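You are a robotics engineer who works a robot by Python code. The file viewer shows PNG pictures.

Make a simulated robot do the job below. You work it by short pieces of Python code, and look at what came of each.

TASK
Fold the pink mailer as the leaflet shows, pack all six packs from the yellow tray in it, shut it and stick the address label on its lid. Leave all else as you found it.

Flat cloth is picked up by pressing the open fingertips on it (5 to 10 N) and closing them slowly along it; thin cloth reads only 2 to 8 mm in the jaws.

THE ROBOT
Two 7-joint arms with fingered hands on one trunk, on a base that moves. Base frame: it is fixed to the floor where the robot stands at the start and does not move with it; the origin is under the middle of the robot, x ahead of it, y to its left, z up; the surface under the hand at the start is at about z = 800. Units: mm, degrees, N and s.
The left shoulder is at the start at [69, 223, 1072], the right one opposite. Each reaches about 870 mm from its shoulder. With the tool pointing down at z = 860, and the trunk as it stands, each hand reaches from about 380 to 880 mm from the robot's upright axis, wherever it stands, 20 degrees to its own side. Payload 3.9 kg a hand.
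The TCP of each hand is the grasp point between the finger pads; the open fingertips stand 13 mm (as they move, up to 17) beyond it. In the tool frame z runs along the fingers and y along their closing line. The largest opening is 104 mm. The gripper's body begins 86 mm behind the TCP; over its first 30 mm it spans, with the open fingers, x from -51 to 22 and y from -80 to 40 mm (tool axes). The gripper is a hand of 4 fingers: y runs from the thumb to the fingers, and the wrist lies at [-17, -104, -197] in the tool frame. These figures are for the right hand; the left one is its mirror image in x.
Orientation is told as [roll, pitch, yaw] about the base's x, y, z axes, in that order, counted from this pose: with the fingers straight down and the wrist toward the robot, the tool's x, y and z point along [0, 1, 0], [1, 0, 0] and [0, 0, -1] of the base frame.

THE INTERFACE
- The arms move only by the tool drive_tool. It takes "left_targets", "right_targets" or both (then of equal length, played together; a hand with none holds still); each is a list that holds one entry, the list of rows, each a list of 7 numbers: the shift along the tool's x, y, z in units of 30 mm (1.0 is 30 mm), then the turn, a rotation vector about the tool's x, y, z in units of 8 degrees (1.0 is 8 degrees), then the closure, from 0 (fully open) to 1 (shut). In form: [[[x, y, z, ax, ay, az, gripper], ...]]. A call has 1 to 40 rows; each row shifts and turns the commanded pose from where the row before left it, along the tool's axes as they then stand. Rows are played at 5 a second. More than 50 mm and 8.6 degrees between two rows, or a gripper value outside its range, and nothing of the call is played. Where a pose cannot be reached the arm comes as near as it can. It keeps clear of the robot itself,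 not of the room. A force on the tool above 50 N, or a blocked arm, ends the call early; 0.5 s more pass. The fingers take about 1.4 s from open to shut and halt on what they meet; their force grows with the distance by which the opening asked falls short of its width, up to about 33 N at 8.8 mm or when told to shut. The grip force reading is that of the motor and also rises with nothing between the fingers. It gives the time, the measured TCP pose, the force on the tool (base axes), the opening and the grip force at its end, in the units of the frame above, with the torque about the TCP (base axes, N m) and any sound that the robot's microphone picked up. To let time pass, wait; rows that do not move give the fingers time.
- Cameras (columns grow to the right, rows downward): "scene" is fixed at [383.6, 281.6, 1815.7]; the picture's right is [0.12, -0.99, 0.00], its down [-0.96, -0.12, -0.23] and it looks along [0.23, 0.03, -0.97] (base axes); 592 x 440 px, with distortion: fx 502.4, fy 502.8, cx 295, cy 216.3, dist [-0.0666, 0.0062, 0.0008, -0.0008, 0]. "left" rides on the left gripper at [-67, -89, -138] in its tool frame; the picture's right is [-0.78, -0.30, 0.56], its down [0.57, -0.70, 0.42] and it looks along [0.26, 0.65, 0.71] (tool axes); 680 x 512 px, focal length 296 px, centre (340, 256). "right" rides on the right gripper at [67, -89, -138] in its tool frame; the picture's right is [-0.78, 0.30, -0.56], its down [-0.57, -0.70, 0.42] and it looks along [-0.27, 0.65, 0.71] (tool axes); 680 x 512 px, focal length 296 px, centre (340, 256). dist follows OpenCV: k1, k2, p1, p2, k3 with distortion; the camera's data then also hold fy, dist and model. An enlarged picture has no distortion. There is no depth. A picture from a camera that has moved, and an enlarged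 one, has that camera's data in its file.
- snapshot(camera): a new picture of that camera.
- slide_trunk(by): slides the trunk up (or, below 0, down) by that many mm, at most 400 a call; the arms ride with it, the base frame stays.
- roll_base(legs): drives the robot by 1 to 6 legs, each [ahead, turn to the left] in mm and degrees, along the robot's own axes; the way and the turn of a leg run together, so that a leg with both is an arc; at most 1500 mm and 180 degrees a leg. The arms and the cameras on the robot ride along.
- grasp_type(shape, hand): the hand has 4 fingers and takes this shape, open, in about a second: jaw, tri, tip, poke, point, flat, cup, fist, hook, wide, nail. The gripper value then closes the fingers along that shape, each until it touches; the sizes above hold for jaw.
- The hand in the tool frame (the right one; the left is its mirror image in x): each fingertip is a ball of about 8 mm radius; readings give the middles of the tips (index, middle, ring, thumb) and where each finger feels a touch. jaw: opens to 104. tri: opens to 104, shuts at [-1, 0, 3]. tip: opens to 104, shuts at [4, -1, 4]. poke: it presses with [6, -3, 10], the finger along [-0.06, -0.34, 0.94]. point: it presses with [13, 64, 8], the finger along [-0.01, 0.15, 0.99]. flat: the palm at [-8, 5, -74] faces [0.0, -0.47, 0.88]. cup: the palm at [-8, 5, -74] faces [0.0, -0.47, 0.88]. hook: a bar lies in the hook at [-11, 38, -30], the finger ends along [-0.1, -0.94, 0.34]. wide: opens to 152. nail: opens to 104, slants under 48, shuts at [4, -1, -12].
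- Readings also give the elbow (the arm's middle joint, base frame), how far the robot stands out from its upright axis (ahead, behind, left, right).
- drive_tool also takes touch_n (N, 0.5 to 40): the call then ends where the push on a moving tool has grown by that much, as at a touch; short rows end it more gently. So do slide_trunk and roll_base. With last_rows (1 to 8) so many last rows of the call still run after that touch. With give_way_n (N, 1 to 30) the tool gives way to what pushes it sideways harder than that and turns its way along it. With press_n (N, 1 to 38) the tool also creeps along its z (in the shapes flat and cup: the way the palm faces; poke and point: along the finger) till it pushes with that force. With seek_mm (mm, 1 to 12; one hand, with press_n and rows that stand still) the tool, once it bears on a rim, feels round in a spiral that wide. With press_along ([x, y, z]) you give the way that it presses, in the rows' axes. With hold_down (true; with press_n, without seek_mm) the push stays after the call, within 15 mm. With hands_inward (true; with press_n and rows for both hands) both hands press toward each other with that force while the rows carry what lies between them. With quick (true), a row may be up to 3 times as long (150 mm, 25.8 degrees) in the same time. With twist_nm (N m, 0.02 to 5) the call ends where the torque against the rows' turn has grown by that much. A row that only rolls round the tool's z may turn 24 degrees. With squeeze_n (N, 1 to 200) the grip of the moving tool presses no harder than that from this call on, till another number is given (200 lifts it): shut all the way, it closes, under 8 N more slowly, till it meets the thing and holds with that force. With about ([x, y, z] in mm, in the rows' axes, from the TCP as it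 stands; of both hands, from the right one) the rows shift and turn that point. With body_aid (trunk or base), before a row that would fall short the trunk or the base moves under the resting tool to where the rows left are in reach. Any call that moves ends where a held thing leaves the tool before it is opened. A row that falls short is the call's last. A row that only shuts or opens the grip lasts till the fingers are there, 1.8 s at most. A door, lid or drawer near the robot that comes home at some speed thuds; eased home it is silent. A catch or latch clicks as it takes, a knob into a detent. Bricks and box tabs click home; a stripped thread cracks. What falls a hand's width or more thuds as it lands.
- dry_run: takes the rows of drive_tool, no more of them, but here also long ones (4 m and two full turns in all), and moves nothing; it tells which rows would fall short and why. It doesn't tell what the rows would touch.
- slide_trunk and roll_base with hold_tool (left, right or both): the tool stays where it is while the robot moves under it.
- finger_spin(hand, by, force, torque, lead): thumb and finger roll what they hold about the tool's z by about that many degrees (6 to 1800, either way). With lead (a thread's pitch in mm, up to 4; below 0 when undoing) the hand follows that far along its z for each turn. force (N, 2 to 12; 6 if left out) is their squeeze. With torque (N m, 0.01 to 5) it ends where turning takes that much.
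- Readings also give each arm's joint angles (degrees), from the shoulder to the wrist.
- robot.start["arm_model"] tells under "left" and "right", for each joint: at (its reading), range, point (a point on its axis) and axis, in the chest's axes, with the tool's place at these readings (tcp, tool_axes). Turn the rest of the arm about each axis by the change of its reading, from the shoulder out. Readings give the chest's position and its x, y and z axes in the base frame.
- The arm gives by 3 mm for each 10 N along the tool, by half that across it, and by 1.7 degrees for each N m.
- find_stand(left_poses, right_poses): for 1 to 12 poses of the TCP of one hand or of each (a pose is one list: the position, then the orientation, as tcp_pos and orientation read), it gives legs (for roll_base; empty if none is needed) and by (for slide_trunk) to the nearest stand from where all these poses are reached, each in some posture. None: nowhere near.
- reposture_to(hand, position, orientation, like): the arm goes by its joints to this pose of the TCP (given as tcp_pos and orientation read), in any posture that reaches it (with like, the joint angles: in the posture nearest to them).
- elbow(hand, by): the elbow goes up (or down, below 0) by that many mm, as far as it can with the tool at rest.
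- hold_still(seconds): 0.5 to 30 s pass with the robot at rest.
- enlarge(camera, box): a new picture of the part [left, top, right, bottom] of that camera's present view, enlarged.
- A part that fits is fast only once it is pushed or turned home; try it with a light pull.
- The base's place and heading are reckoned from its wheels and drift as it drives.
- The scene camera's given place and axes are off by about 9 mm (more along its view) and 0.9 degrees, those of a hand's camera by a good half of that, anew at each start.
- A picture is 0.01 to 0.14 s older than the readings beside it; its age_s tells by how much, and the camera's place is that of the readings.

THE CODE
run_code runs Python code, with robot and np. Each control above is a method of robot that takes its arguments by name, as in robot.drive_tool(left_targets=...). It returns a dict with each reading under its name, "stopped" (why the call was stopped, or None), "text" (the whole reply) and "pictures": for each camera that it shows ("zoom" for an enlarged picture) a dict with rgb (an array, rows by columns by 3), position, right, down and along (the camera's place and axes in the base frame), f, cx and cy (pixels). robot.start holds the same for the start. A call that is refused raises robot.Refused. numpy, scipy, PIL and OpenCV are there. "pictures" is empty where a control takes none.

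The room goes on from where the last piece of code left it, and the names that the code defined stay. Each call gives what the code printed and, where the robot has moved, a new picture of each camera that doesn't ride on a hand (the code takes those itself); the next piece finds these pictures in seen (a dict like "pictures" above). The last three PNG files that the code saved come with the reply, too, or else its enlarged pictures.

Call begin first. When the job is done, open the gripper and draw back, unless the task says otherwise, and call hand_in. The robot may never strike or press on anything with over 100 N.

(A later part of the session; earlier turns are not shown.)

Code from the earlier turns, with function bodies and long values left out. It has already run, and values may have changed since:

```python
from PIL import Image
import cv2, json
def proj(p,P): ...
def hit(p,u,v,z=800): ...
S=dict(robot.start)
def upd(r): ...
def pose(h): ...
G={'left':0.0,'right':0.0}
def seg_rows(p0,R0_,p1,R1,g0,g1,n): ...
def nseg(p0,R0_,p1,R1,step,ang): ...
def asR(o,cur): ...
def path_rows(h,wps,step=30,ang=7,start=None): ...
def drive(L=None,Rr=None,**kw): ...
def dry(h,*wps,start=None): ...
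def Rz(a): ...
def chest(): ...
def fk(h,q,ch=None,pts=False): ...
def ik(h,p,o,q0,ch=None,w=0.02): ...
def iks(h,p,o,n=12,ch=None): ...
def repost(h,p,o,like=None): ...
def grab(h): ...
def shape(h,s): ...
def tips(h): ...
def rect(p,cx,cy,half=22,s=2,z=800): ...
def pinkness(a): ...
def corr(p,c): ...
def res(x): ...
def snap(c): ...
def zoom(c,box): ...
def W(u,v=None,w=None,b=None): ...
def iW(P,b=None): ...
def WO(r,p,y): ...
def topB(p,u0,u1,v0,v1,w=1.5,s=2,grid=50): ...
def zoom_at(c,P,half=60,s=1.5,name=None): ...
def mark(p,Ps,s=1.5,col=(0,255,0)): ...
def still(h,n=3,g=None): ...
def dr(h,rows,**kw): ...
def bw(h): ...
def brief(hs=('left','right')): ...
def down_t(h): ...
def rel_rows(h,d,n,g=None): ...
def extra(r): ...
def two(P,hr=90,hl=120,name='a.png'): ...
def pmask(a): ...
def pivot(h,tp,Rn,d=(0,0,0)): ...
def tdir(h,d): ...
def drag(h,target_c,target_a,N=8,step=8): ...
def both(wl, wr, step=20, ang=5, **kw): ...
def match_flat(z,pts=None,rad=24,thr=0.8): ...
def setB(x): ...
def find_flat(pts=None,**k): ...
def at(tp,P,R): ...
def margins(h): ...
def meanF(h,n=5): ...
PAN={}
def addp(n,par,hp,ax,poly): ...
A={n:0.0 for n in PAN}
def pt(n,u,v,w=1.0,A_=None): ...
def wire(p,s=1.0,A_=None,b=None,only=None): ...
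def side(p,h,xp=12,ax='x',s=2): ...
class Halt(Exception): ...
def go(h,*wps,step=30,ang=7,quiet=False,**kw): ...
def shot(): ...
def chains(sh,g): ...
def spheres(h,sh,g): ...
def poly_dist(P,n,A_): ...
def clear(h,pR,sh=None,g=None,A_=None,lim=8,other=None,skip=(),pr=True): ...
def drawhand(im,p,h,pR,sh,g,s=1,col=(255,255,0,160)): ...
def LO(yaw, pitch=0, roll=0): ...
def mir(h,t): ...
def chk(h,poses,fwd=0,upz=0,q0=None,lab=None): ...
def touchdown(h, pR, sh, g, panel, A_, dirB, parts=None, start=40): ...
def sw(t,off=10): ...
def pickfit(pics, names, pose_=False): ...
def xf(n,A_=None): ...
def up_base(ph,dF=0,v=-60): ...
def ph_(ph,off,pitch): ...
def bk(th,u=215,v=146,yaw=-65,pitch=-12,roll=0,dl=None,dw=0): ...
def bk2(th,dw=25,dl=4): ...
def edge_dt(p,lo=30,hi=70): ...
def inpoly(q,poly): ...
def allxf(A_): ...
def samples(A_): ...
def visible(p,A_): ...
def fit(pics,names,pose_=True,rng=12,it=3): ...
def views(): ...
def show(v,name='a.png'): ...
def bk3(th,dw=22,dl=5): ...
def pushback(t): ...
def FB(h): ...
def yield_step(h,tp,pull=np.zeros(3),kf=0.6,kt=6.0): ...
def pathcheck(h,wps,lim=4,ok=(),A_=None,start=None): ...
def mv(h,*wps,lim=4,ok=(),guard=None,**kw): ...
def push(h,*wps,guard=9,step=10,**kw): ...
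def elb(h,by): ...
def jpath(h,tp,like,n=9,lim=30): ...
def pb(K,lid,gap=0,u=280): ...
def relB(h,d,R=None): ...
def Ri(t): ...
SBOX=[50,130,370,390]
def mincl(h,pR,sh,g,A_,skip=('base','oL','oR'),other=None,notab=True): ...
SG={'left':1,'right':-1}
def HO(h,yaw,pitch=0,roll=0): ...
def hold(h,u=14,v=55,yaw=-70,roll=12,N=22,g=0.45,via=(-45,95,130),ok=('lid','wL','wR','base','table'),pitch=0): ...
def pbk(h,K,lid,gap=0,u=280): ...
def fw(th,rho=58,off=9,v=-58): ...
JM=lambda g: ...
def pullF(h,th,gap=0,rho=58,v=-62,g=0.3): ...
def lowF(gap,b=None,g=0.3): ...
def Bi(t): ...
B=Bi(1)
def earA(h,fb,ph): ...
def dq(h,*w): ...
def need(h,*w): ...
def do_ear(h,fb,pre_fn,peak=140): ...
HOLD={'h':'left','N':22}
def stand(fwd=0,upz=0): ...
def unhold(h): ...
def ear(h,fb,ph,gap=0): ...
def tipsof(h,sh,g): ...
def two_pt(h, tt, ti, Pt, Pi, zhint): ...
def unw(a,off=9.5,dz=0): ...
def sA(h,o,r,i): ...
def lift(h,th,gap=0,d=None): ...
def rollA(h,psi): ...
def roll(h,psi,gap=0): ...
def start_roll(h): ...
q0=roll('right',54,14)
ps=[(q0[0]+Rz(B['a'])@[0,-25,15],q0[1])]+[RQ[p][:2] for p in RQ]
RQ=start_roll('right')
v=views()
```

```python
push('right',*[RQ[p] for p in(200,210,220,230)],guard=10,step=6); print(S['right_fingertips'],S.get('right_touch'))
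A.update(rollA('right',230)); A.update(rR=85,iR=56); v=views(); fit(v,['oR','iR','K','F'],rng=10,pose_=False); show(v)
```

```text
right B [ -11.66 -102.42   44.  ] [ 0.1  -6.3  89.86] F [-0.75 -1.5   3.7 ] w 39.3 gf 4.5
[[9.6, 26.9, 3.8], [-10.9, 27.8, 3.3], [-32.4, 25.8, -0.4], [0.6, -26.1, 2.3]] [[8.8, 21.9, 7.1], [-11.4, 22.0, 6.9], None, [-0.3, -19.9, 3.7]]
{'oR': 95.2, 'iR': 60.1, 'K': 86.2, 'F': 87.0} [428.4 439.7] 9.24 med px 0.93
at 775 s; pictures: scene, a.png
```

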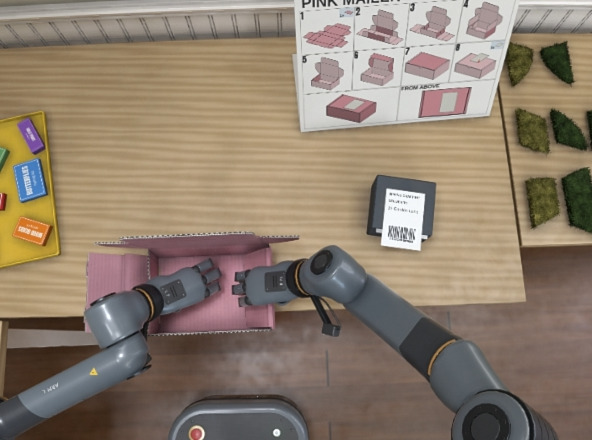

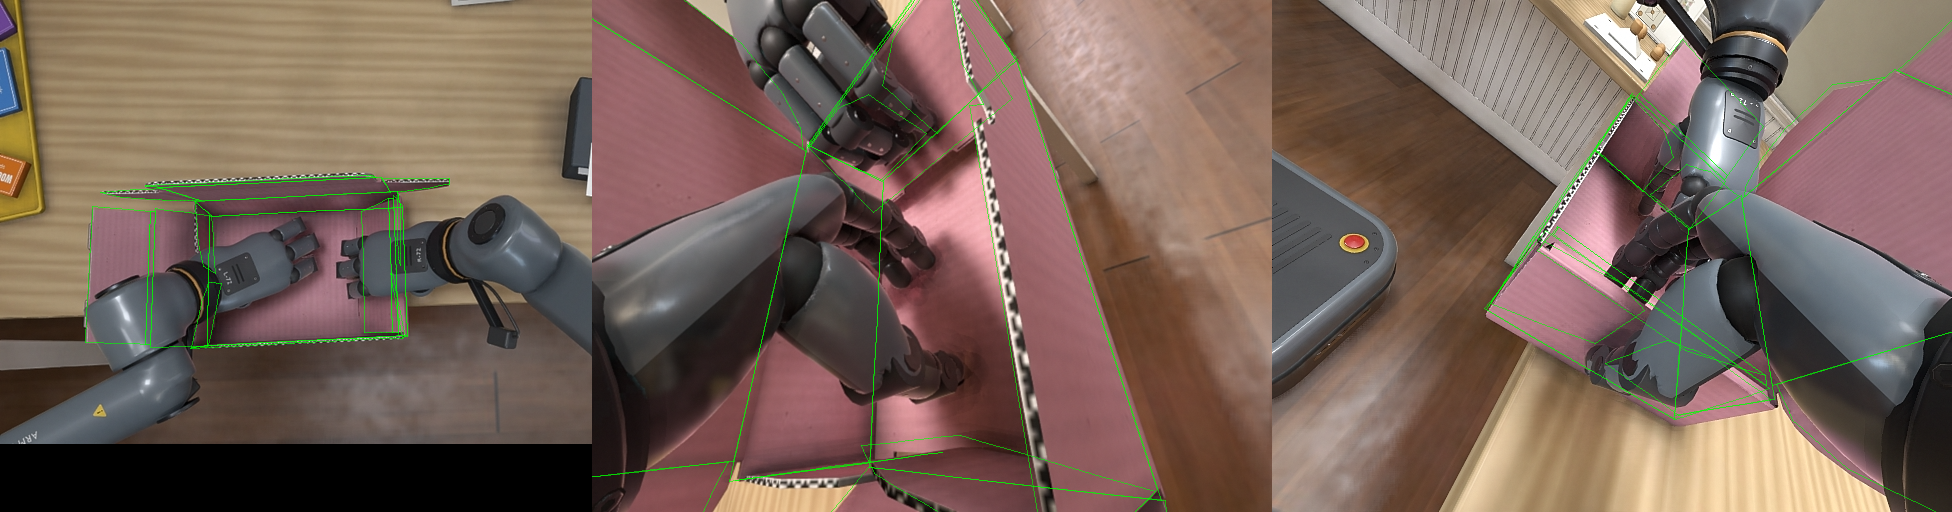

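```python
for p_ in((240,248),(255,262),(270,)):
    r=push('right',*[RQ[p] for p in p_],guard=14,step=4); print(S['right_fingertips'],r.get('right_touch'))
def raw2(P,hl=110,hr=130,name='a.png',box=None):
    a=zoom_at('left',P,hl)['rgb']; b=zoom_at('right',P,hr)['rgb']; c=cv2.resize(zoom_at('scene',P,60)['rgb'],(680,512))
    Image.fromarray(np.hstack([c,a,b])).save(name)
raw2(W(0,-110,20))
```

```text
right B [ -12.45 -107.26   36.7 ] [-0.2   1.   90.16] F [-1.22 -7.5   5.5 ] w 28.6 gf 15.2
[[7.7, 18.9, 2.5], [-10.6, 19.8, 3.8], [-31.3, 22.7, 0.9], [0.2, -18.6, 2.1]] [[9.3, 13.1, 5.9], [-11.0, 12.8, 5.9], None, [0.3, -14.3, 1.0]]
right B [ -11.07 -110.01   37.4 ] [ 0.1   4.8  89.86] F [-3.18 -3.33  8.3 ] w 23.2 gf 24.5
[[8.4, 17.0, 3.0], [-11.4, 17.8, 2.4], [-30.9, 19.0, -0.4], [-0.4, -17.1, 2.0]] [[8.7, 13.1, 5.0], [-11.7, 14.6, 8.5], None, [0.2, -11.4, 0.9]]
right B [ -12.38 -111.83   36.5 ] [-0.1   6.   90.16] F [-4.29 -1.43 17.2 ] w 20.7 gf 32.7
[[8.6, 15.8, 2.8], [-10.8, 16.5, 1.8], [-31.3, 16.4, -1.6], [0.1, -14.6, 2.4]] [[7.8, 12.1, 4.2], [-10.6, 13.0, 7.8], [-29.8, 9.1, 0.5], [-0.7, -10.2, 0.9]]
at 778 s; pictures: scene
```

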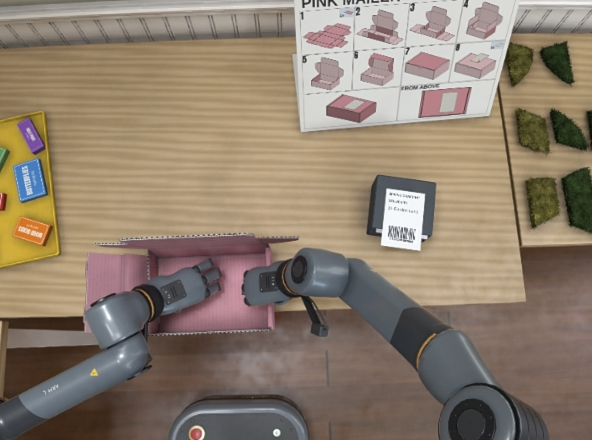

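View /workdir/runs/start0/a.png

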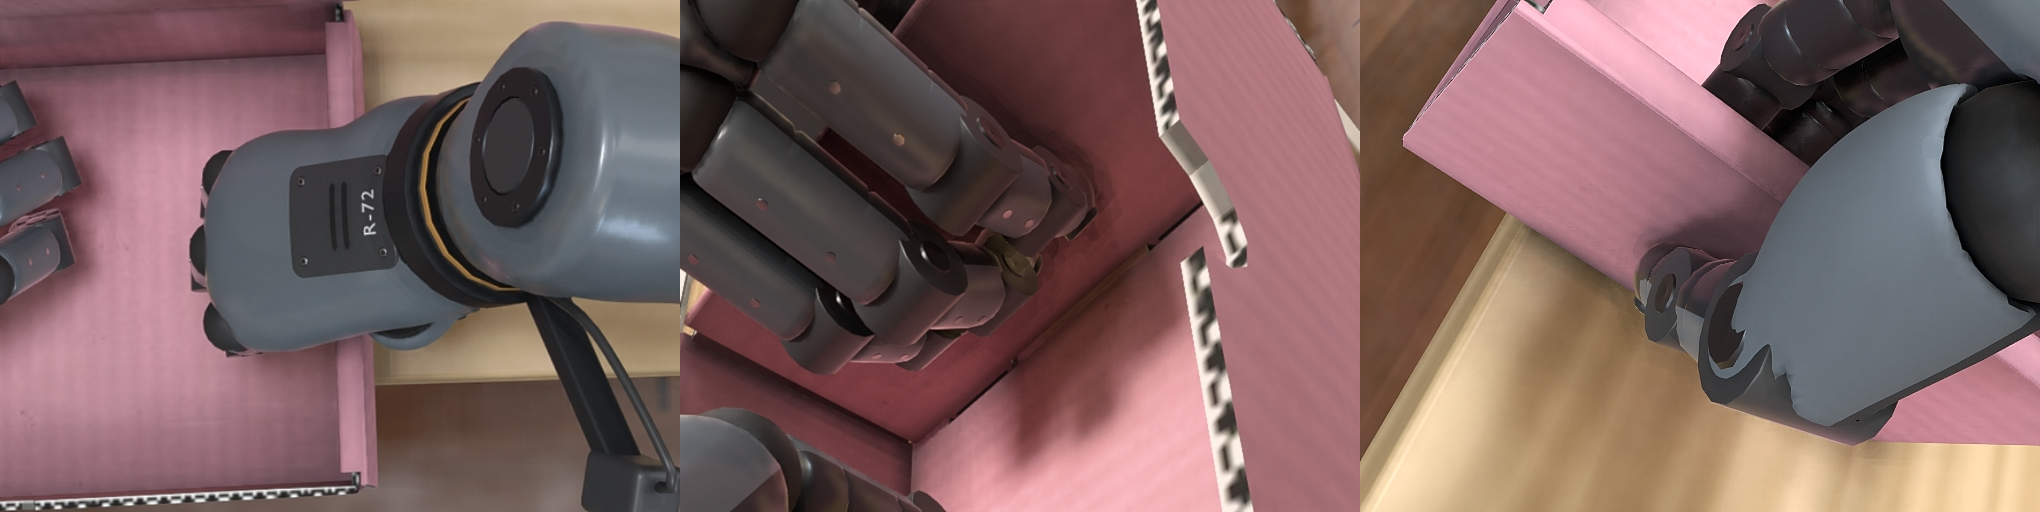

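```python
z=zoom_at('left',W(0,-110,20),110)
for uv in((230,445),(335,362),(470,248),(520,205)): print(iW(hit(z,*uv,802.5)))
VERB=True
for i in range(4):
    r=dr('right',rel_rows('right',[0.3,-0.5,1.8],2,g=1.0)+still('right',3,1.0)); bw('right')
    if FB('right')[2]<0: break
VERB=False
raw2(W(0,-110,20),name='b.png')
```

```text
[  72.74 -107.36    2.5 ]
[  22.77 -103.43    2.5 ]
[ -27.19 -101.95    2.5 ]
[ -42.73 -101.73    2.5 ]
  > left_mean force: [2.35, 1.41, 22.19]
  > left_touch: [[-15.6, 38.0, 12.3], -, -, [-2.7, -41.1, 11.7]]
  > right_mean force: [-2.83, -8.2, 11.52]
  > right_touch: [[8.1, 6.0, 2.8], [-11.2, 5.9, 2.1], [-30.2, 5.2, -0.6], [0.2, -3.9, -1.7]]
right B [ -11.25 -116.67   34.8 ] [-0.1   6.5  90.16] F [-4.54 -7.97 11.2 ] w 14.5 gf 33.0
  > left_mean force: [1.55, 2.04, 22.42]
  > left_touch: [[-15.0, 38.8, 11.8], -, -, [-2.4, -40.8, 11.6]]
  > right_mean force: [-2.59, -8.4, 7.25]
  > right_touch: [[8.1, 5.7, 1.7], [-11.2, 6.2, 2.5], [-29.9, 4.5, -0.1], [-0.3, -3.6, -1.2]]
right B [ -11.25 -116.67   35.1 ] [ 0.    6.5  90.16] F [-4.   -8.37  6.8 ] w 14.5 gf 32.8
  > left_mean force: [1.53, 1.3, 22.59]
  > left_touch: [[-14.7, 38.5, 12.3], -, -, [-3.0, -41.2, 11.8]]
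  > right_mean force: [-2.4, -7.27, 5.19]
  > right_touch: [[7.9, 5.8, 2.6], [-11.6, 5.7, 1.8], [-30.2, 4.6, -0.4], [0.2, -3.7, -1.1]]
right B [ -11.26 -116.77   35.2 ] [ 0.    6.5  90.16] F [-4.38 -6.99  5.1 ] w 14.5 gf 33.1
  > left_mean force: [0.94, 1.12, 23.1]
  > left_touch: [[-15.2, 37.6, 12.4], -, -, [-3.3, -40.9, 11.4]]
  > right_mean force: [-1.71, -4.62, 0.89]
  > right_touch: [[7.7, 5.5, 3.6], [-11.1, 6.7, 1.6], [-29.8, 6.1, -0.4], [0.0, -4.0, -1.1]]
right B [ -12.06 -115.42   36.  ] [ 0.2   6.4  90.26] F [-2.66 -5.14  1.  ] w 13.7 gf 33.4
at 783 s; pictures: scene
```

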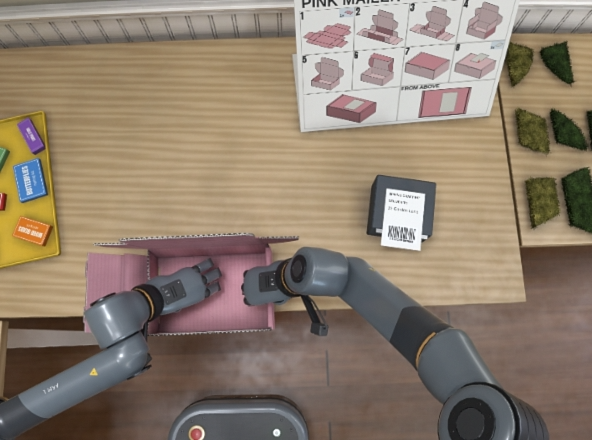

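View /workdir/runs/start0/b.png

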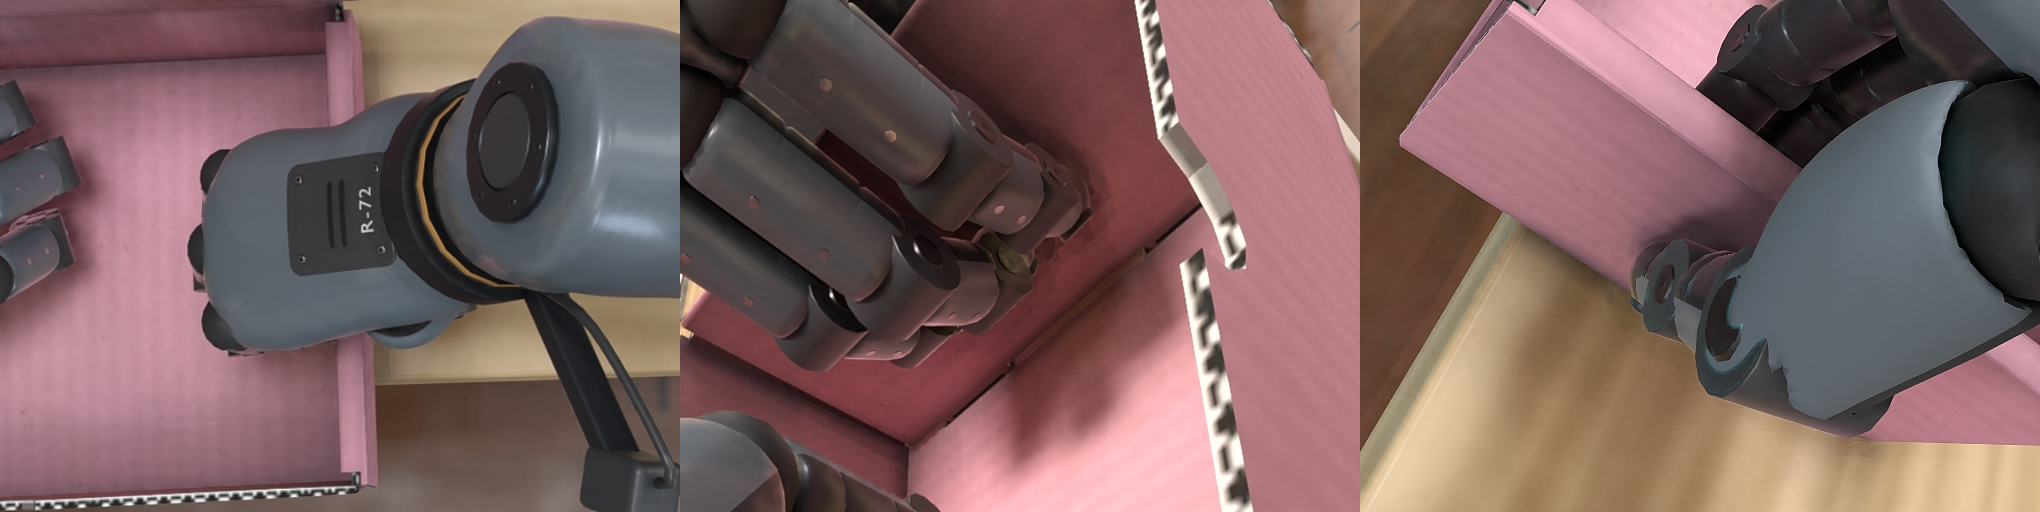

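```python
import inspect
print(brief())
print(A,B,HOLD,G)
```

```text
left B [13.87 37.7  16.9 ] [ 12.5   -1.8  -69.84] F [ 1.54  1.37 22.7 ] w 55.0 gf 0.4
right B [ -12.06 -115.42   36.  ] [ 0.2   6.4  90.26] F [-2.66 -5.14  1.  ] w 13.7 gf 33.4
None
{'base': 0, 'F': 86.96543116122562, 'K': 86.21858799048651, 'lid': 9.130793631049565, 'tuck': 4.862350500004845, 'eFL': 101.68468902097436, 'eKL': 96.3648738184374, 'wL': -0.9337027971948549, 'oL': 52.60939218677165, 'rL': 1, 'iL': 1.1504084473105993, 'eFR': 99.32253685760661, 'eKR': 91.75613077037202, 'wR': 0.7231040128632854, 'oR': 95.18237747588685, 'rR': 85, 'iR': 60.13737880905559} {'c': array([428.36, 439.66]), 'a': 9.241888480053484} {'h': 'left', 'N': 22} {'left': 0.45, 'right': 1.0}
at 783 s; pictures: none, as the robot has not moved
```

```python
r=dr('right',[[0,0,0,0,0,0,g] for g in np.linspace(0.92,0.72,10)]); print(r['text'][:1500])
brief()
print(iW(tips('right')).round(1))
v=views(); Image.fromarray(np.hstack([cv2.resize(p['rgb'],(680,512)) for p in v])).save('c1.png')
```

```text
time: 785.8
left_tcp_pos: [436.0, 479.3, 816.9]
left_orientation: [12.5, -1.8, -60.8]
left_ft_force: [-0.2, 1.0, 23.5]
left_mean force: [0.47, 0.94, 23.3]
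left_still pressing with: 22
left_torque: [-0.48, -0.05, 0.07]
left_width: 54.7
left_finger_force: 0.1
left_shape: jaw
left_fingertips: [[-10.1, 36.4, 4.3], [11.0, 35.6, 3.2], [33.6, 36.4, 0.9], [0.7, -36.4, 2.3]]
left_touch: [[-15.3, 38.3, 12.3], -, -, [-3.1, -41.2, 11.8]]
left_joint angles: [30.6, 42.1, -53.9, 113.4, 40.4, -53.5, -5.8]
left_elbow: [101.1, 798.9, 1001.1]
right_tcp_pos: [435.2, 323.3, 836.3]
right_orientation: [0.1, 6.4, 99.5]
right_ft_force: [0.1, 0.5, -0.3]
right_mean force: [-0.4, 0.04, 0.22]
right_torque: [0.03, 0.03, 0.0]
right_width: 28.2
right_finger_force: 0.0
right_shape: jaw
right_fingertips: [[8.6, 21.8, 4.4], [-11.3, 22.3, 4.0], [-31.2, 22.3, 0.3], [0.0, -22.9, 3.2]]
right_joint angles: [96.3, 59.4, -131.5, 94.3, -19.2, 32.3, 83.8]
right_elbow: [290.6, 48.7, 1264.4]
right joints allow a turn about the tool's z of: [180.0, -360.0]
trunk travel left (down, up): [-636.0, 304.0]
robot x, y, heading: [-79.1, 385.2, 7.8]
stands out: [580.0, 236.0, 458.0, 463.0]
chest position: [-82.1, 386.6, 1182.5]
chest axes: [[0.9911, 0.1328, 0.0024], [-0.1328, 0.9911, -0.0001], [-0.0024, -0.0002, 1.0]]
left B [13.91 37.9  16.9 ] [ 12.5   -1.8  -70.04] F [-0.04  1.02 23.5 ] w 54.7 gf 0.1
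right B [ -11.94 -115.95   36.3 ] [ 0.1   6.4  90.26] F [ 0.18  0.48 -0.3 ] w 28.2 gf 0.0
[[ -20.6  -94.8   29.5]
 [  -0.7  -94.2   29.8]
 [  19.2  -93.7   33.5]
 [ -11.8 -139.1   35.7]]
at 786 s; pictures: scene
```

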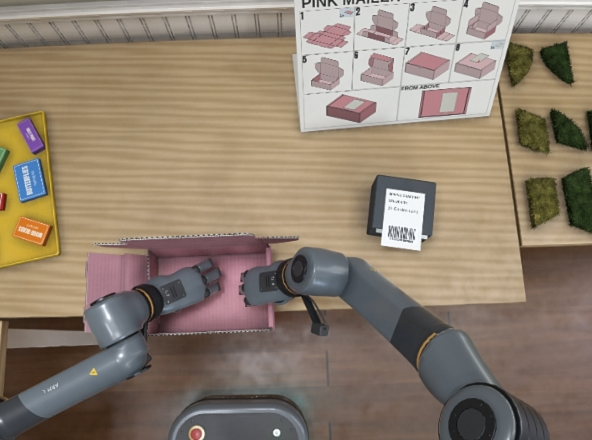

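```python
dr('right',still('right',4,0.55))
p,R=pose('right')
push('right',(p+[0,0,70],R,0.55),guard=6,step=10)
print(iW(tips('right')).round(1))
A.update(oR=90,rR=90,iR=90,eFR=90,eKR=90)
v=[zoom('scene',SBOX),snap('left'),snap('right')]
Image.fromarray(np.hstack([cv2.resize(p['rgb'],(680,512)) for p in v])).save('c2.png')
```

```text
right B [  -7.56 -112.71  106.5 ] [ 0.1   6.4  90.16] F [-0.45  0.38 -1.1 ] w 46.0 gf 0.0
[[ -17.7  -82.4  100. ]
 [   4.3  -82.8   99. ]
 [  25.1  -81.6  103.7]
 [  -8.3 -144.7  107.4]]
at 790 s; pictures: scene
```

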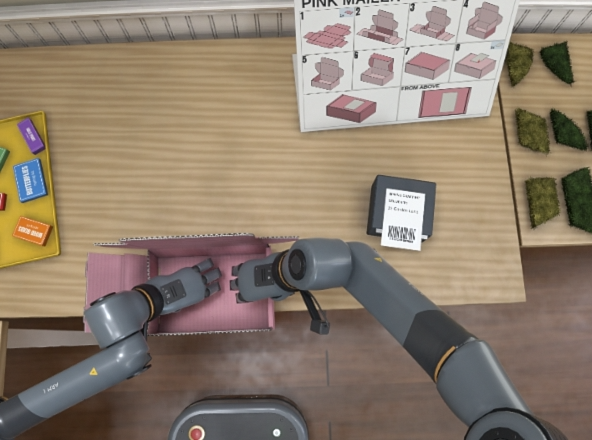

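View /workdir/runs/start0/c2.png

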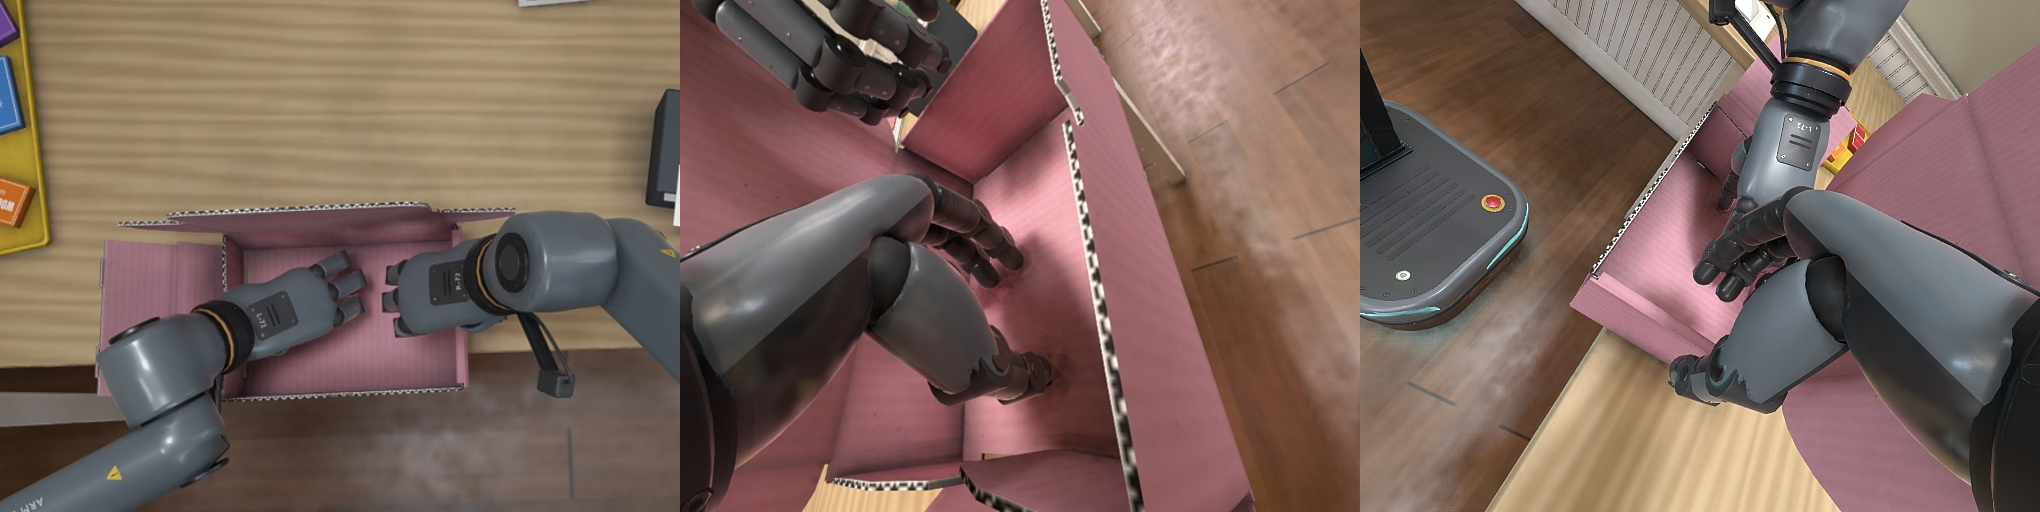

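```python
a=zoom_at('left',W(-20,-112,15),70)
a2=zoom_at('left',W(-40,-112,3),30)
b=zoom_at('scene',W(-30,-112,40),35)
Image.fromarray(np.hstack([a['rgb'],a2['rgb'],cv2.resize(b['rgb'],(680,512))])).save('c3.png')
print(proj(a2,W(np.array([[-56,-112,2],[-24,-112,2],[-75,-117,2]]))))
```

```text
[[ 544.64   98.78]
 [ 171.33  429.64]
 [ 786.28 -174.46]]
at 790 s; pictures: none, as the robot has not moved
```

View /workdir/runs/start0/c3.png

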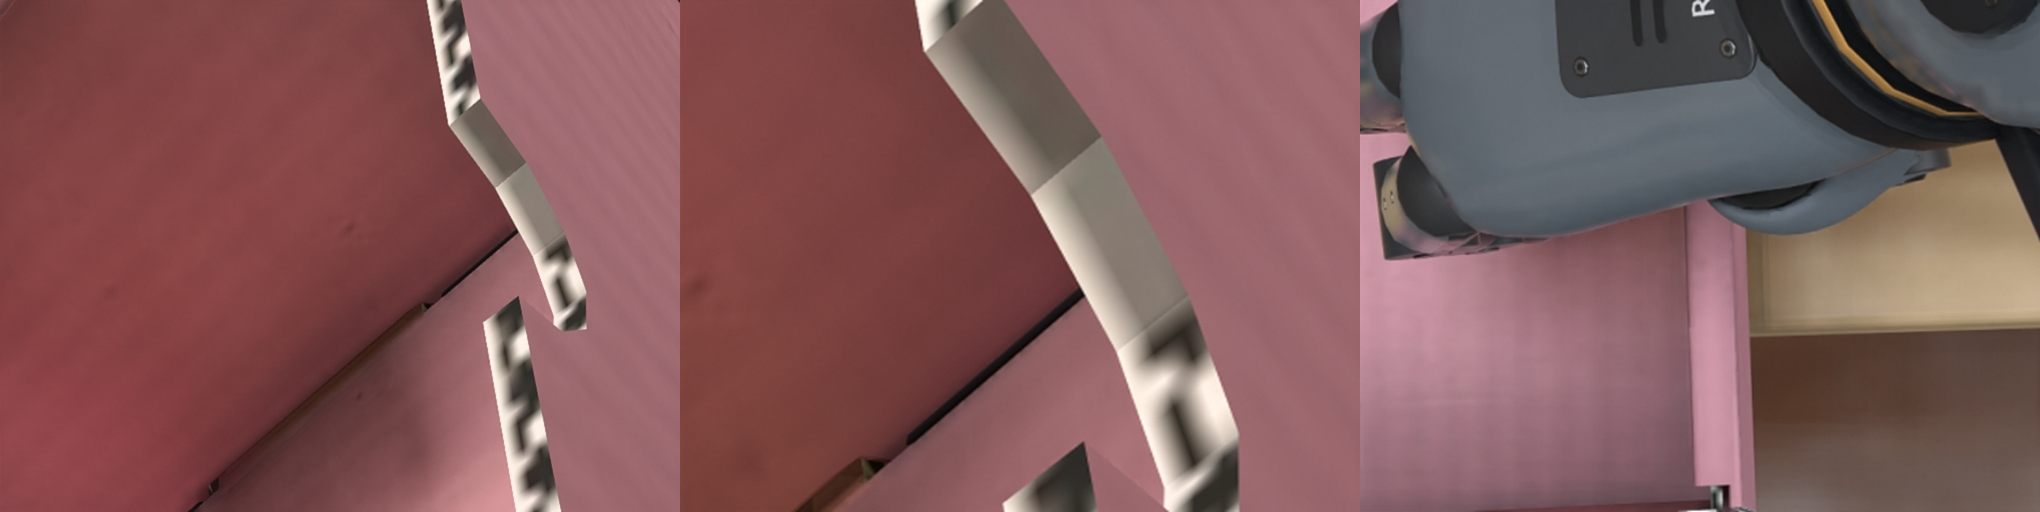

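```python
for px in [(215,487),(425,305),(515,232),(440,295),(190,510)]:
    print(px,iW(hit(a,px[0],px[1],802.5)).round(1))
c=zoom_at('left',W(40,-112,3),30)
d=zoom_at('left',W(0,-112,3),40)
Image.fromarray(np.hstack([c['rgb'],d['rgb']])).save('c4.png')
```

```text
(215, 487) [  24.6 -106.8    2.5]
(425, 305) [ -25.5 -106.4    2.5]
(515, 232) [ -43.3 -105.3    2.5]
(440, 295) [ -28.5 -105.8    2.5]
(190, 510) [  31.5 -106.5    2.5]
at 790 s; pictures: c4.png
```

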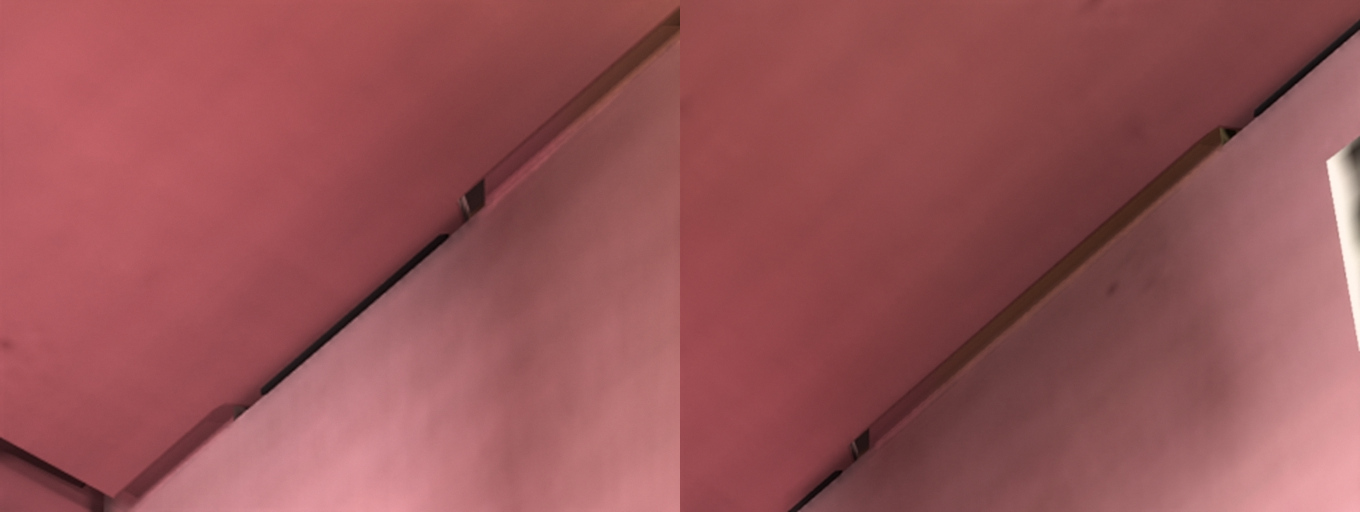

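View /workdir/runs/start0/c4.png

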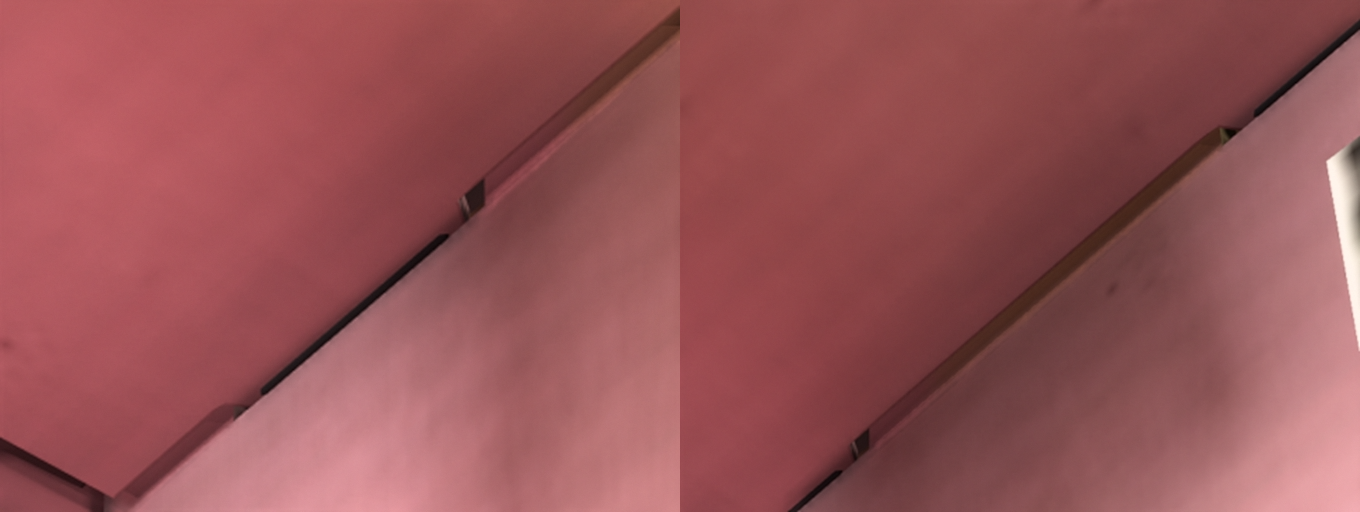

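```python
print([k for k in S if not k.startswith(('left','right'))])
for k in S:
    if 'sound' in k.lower() or 'hear' in k.lower() or 'mic' in k.lower(): print(k,S[k])
import os,glob
print(sorted(os.listdir('.'))[:80])
```

```text
['stopped', 'text', 'time', 'trunk travel left (down, up)', 'robot x, y, heading', 'stands out', 'chest position', 'chest axes', 'pictures', 'arm_model', 'stopped in row 9 (right hand)', 'stopped in row 3 (left hand)', 'stopped in row 14 (right hand)']
['.link', '.mark', '.new', '.shown', 'a.png', 'b.png', 'c.png', 'c1.png', 'c2.png', 'c3.png', 'c4.png', 'now.json', 'pics', 'printed.txt']
at 790 s; pictures: none, as the robot has not moved
```

```python
print([(k,S[k]) for k in S if k.startswith(('left','right')) and not any(t in k for t in('tcp','orient','joint','finger','force','torque','width','elbow','shape'))])
```

```text
[('left hand out of reach, approached as far as the arm can', 'row 1'), ('right_touch', [[7.7, 5.5, 3.6], [-11.1, 6.7, 1.6], [-29.8, 6.1, -0.4], [0.0, -4.0, -1.1]]), ('left_still pressing with', 22), ('left_touch', [[-15.3, 37.9, 11.5], None, None, [-3.1, -40.8, 11.5]]), ('right_still pressing with', 22)]
at 790 s; pictures: none, as the robot has not moved
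```

```python
c=zoom_at('left',W(40,112,3),35)
d=zoom_at('right',W(-40,112,3),35)
e=zoom_at('left',W(40,-110,3),12)
Image.fromarray(np.hstack([c['rgb'],d['rgb'],e['rgb']])).save('c5.png')
print(os.listdir('pics')[:10],len(os.listdir('pics')))
print(PAN['iL'])
```

```text
['738_right.png', '001_scene.png', '408_zoom.png', '266_left.png', '149_right.json', '482_scene.json', '513_scene.png', '090_zoom.json', '462_right.json', '696_zoom.json'] 940
{'par': 'rL', 'hp': array([  0. , 199.5,   1. ]), 'ax': array([1., 0., 0.]), 'poly': array([[-74. , 199.5,   1. ],
       [-71. , 272.5,   1. ],
       [ 71. , 272.5,   1. ],
       [ 74. , 199.5,   1. ]])}
at 790 s; pictures: none, as the robot has not moved
```

View /workdir/runs/start0/c5.png

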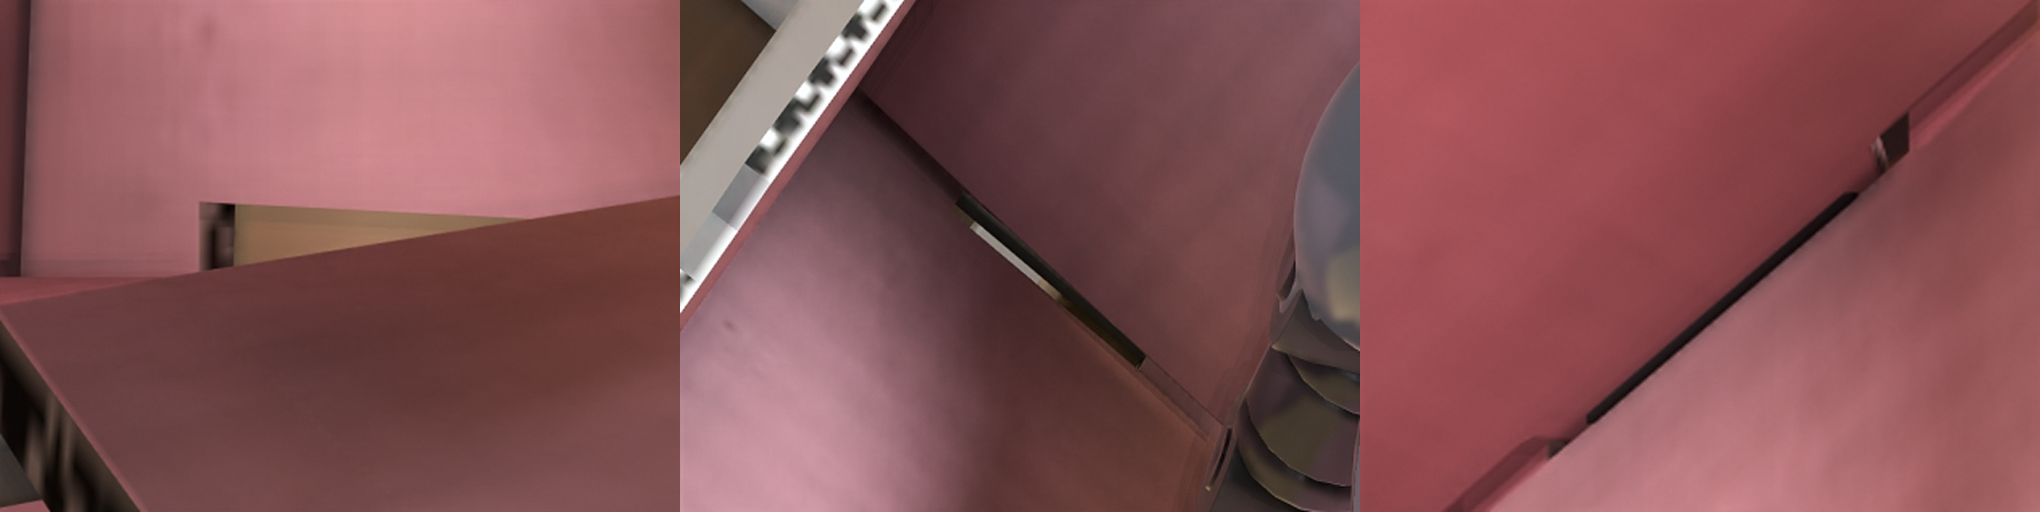

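```python
p,R=pose('right')
mv('right',(W(-25,-135,135),R,0.45),lim=2,step=20)
unhold('left')
brief()
margins('left');margins('right')
```

```text
right B [ -25.46 -136.14  132.9 ] [ 0.2   6.3  90.36] F [-0.49 -0.53  0.4 ] w 55.6 gf 0.0
left B [-29.73  48.64 114.3 ] [ 12.3   -0.1  -69.94] F [0.57 0.41 0.3 ] w 55.6 gf 0.0
right B [ -24.39 -136.42  132.1 ] [ 0.4   6.2  90.26] F [ 0.   0.  -0.7] w 55.6 gf 0.0
left [ 32.7  49.2 -47.3 131.   46.  -67.    1.4] margin 13.0
right [ 104.3   72.6 -126.3  101.5  -31.8   43.2   96.4] margin 20.700000000000003
at 795 s; pictures: scene
```

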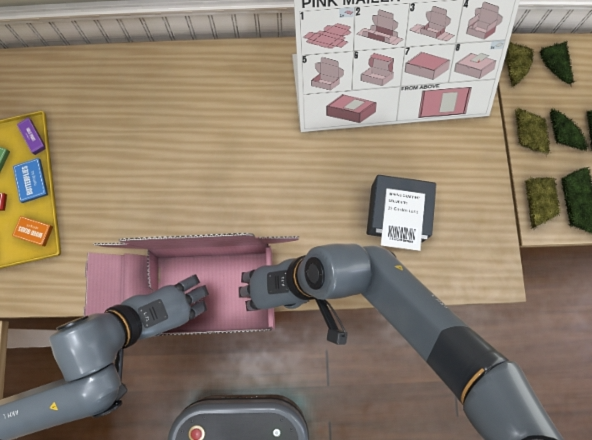

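```python
p,R=pose('left')
w=[(W(-30,70,175),R),(W(-25,170,200),HO('left',-80,-10,5))]
print(dq('left',*w))
mv('left',*w,lim=8,step=25)
v=views(); fit(v,['F','K','lid','oL','iL','eFL','eKL','wL','wR','oR']); show(v,'d1.png')
```

```text
every row is in reach
left B [-25.69 169.36 201.1 ] [  4.9  -10.3  -79.94] F [ 0.43 -0.48  0.  ] w 55.6 gf 0.0
{'F': 88.9, 'K': 86.9, 'lid': 8.2, 'oL': 52.3, 'iL': 1.6, 'eFL': 97.0, 'eKL': 93.6, 'wL': 0.4, 'wR': 2.0, 'oR': 103.0} [429.2 440.8] 9.08 med px 0.80
at 797 s; pictures: scene, d1.png
```

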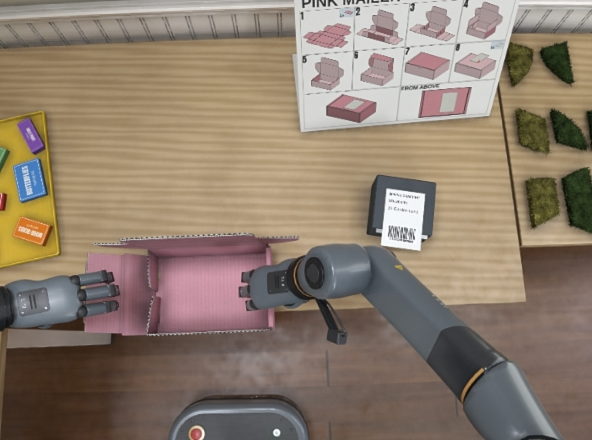

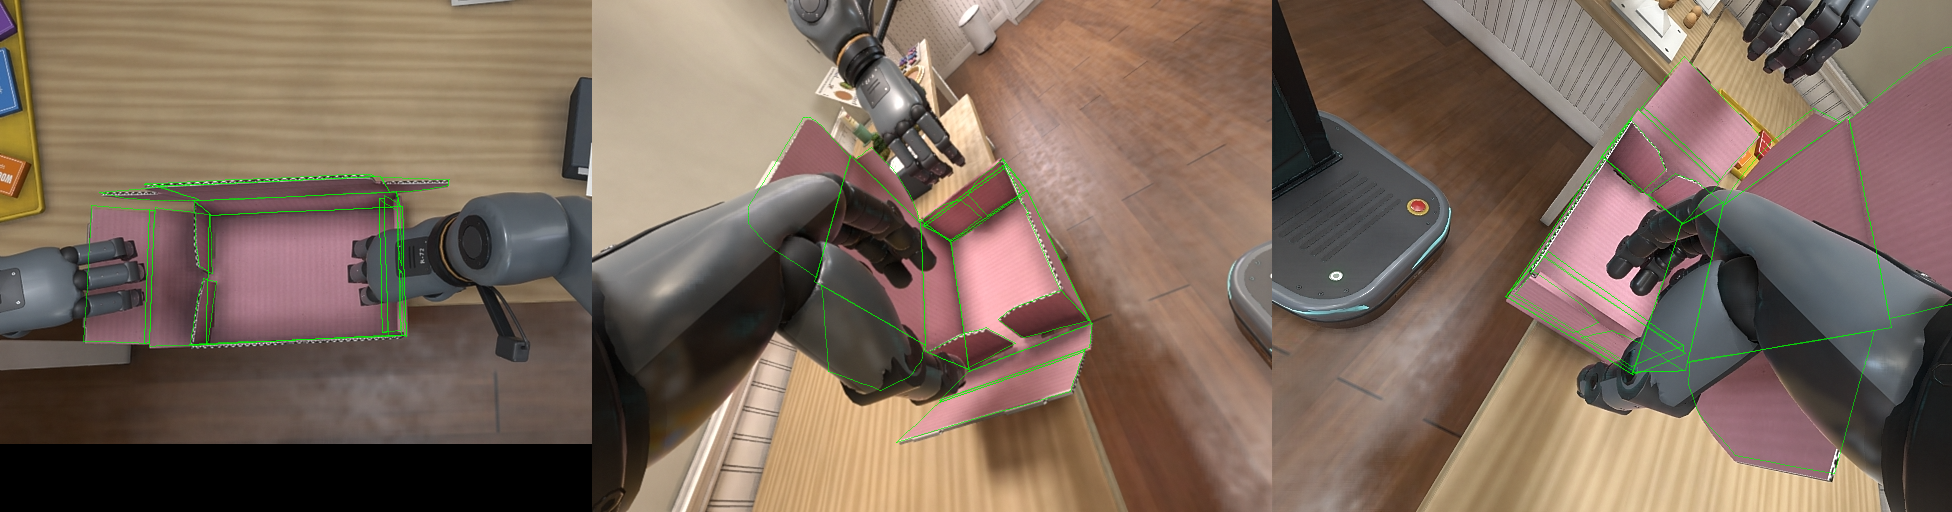

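View /workdir/runs/start0/d1.png

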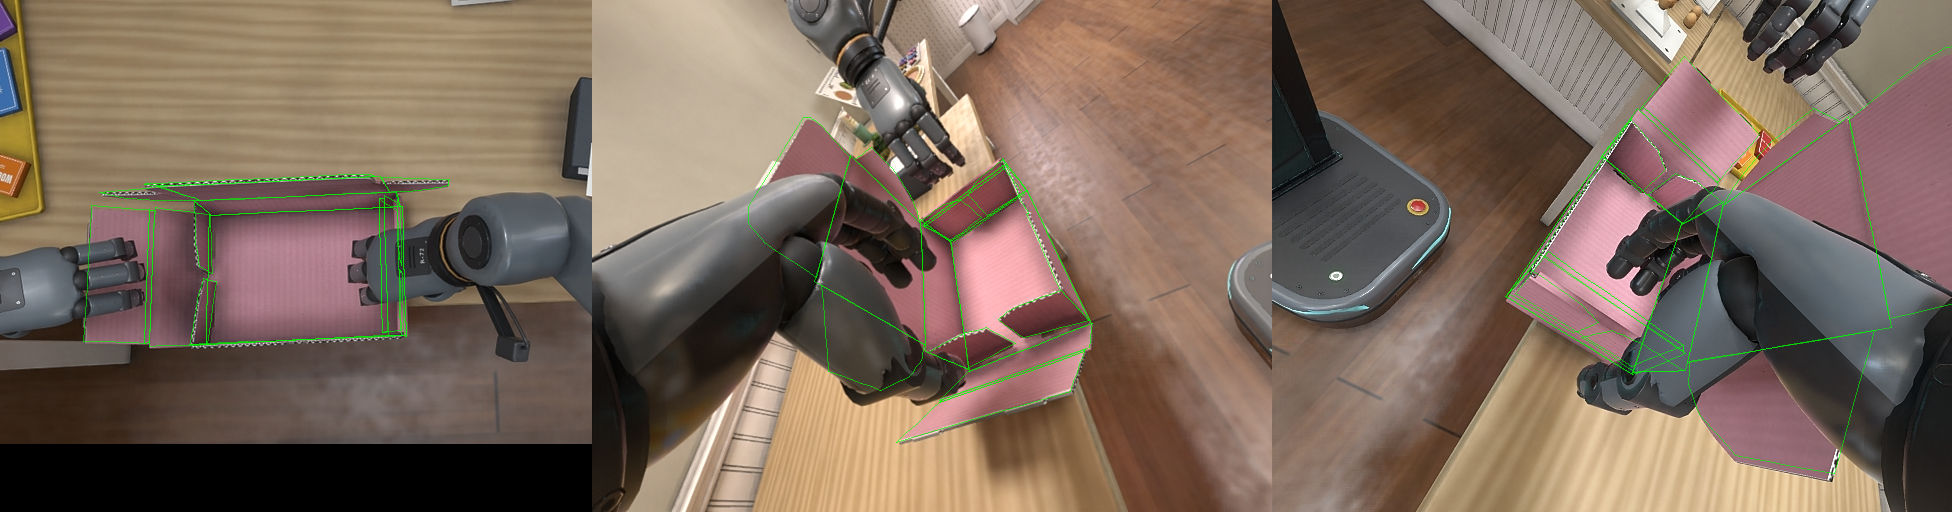

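```python
A['oR']=90
a=zoom_at('left',W(0,-110,25),60); b=zoom_at('left',W(-40,-110,3),20); c=zoom_at('left',pt('iL',-40,272,1) if False else W(pt('iL',-30,272,1)),40)
Image.fromarray(np.hstack([a['rgb'],b['rgb'],c['rgb']])).save('d2.png')
```

```text
at 797 s; pictures: none, as the robot has not moved
```

View /workdir/runs/start0/d2.png

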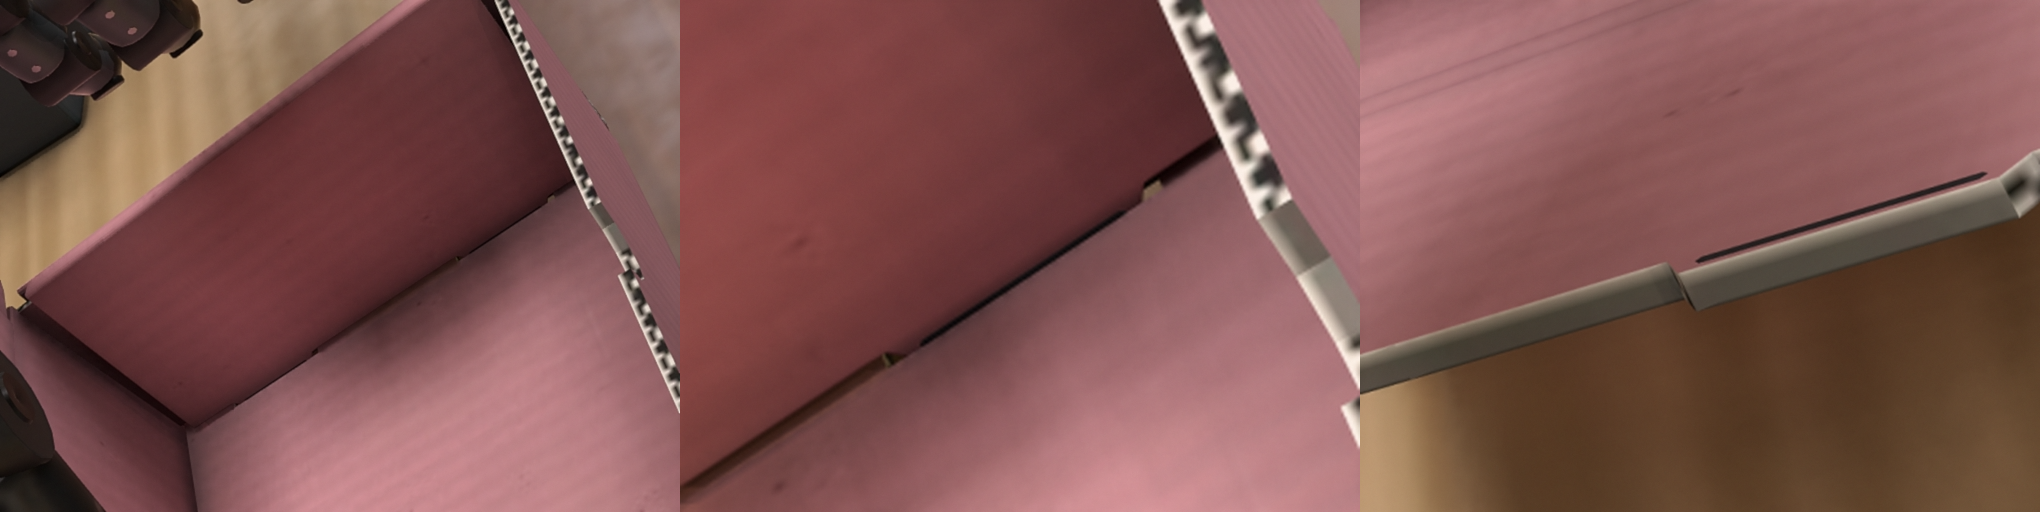

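```python
g=0.75; R=HO('right',-90,0,0)
tm=tipsof('right','jaw',g)
print(tm)
pR=at(tm[2],W(10,-111,100),R)
w=[(pR[0]+[0,0,20],R,g),(pR[0],R,g)]
need('right',*w); mv('right',*w,lim=3,step=15)
print(iW(tips('right')).round(1))
r=go('right',(pR[0]-[0,0,22],R,g),touch_n=3,step=3)
print(iW(tips('right')).round(1), S['right_touch'])
e=zoom_at('left',W(-40,-110,3),20)['rgb']
```

```text
(array([  0.  , -21.75,   2.75]), array([ 8.25, 20.75,  3.75]), array([-11.,  21.,   4.]))
right B [  -3.92 -130.62  104.5 ] [ 0.1   0.3  89.82] F [-0.41 -0.04 -0.5 ] w 24.8 gf 0.1
[[ -12.8 -109.2  100.9]
 [   6.7 -109.6  100.2]
 [  27.  -109.8  104.2]
 [  -4.  -151.6  101.4]]
  > heard: click, click
STOPPED stopped in row 8 (right hand): the force on the tool changed by as much as was asked; the commanded pose now lies on the row's line, as far along as the tool got
right B [  -0.71 -131.43   91.6 ] [-0.1  -0.3  89.92] F [-0.3   0.05  1.7 ] w 25.3 gf 0.0
[[  -9.6 -110.    88.2]
 [   9.9 -110.3   87.5]
 [  30.2 -110.6   91.7]
 [  -1.  -152.7   88.1]] [None, [-11.2, 17.7, 11.9], None, None]
at 801 s; pictures: scene, 908_zoom.png
```

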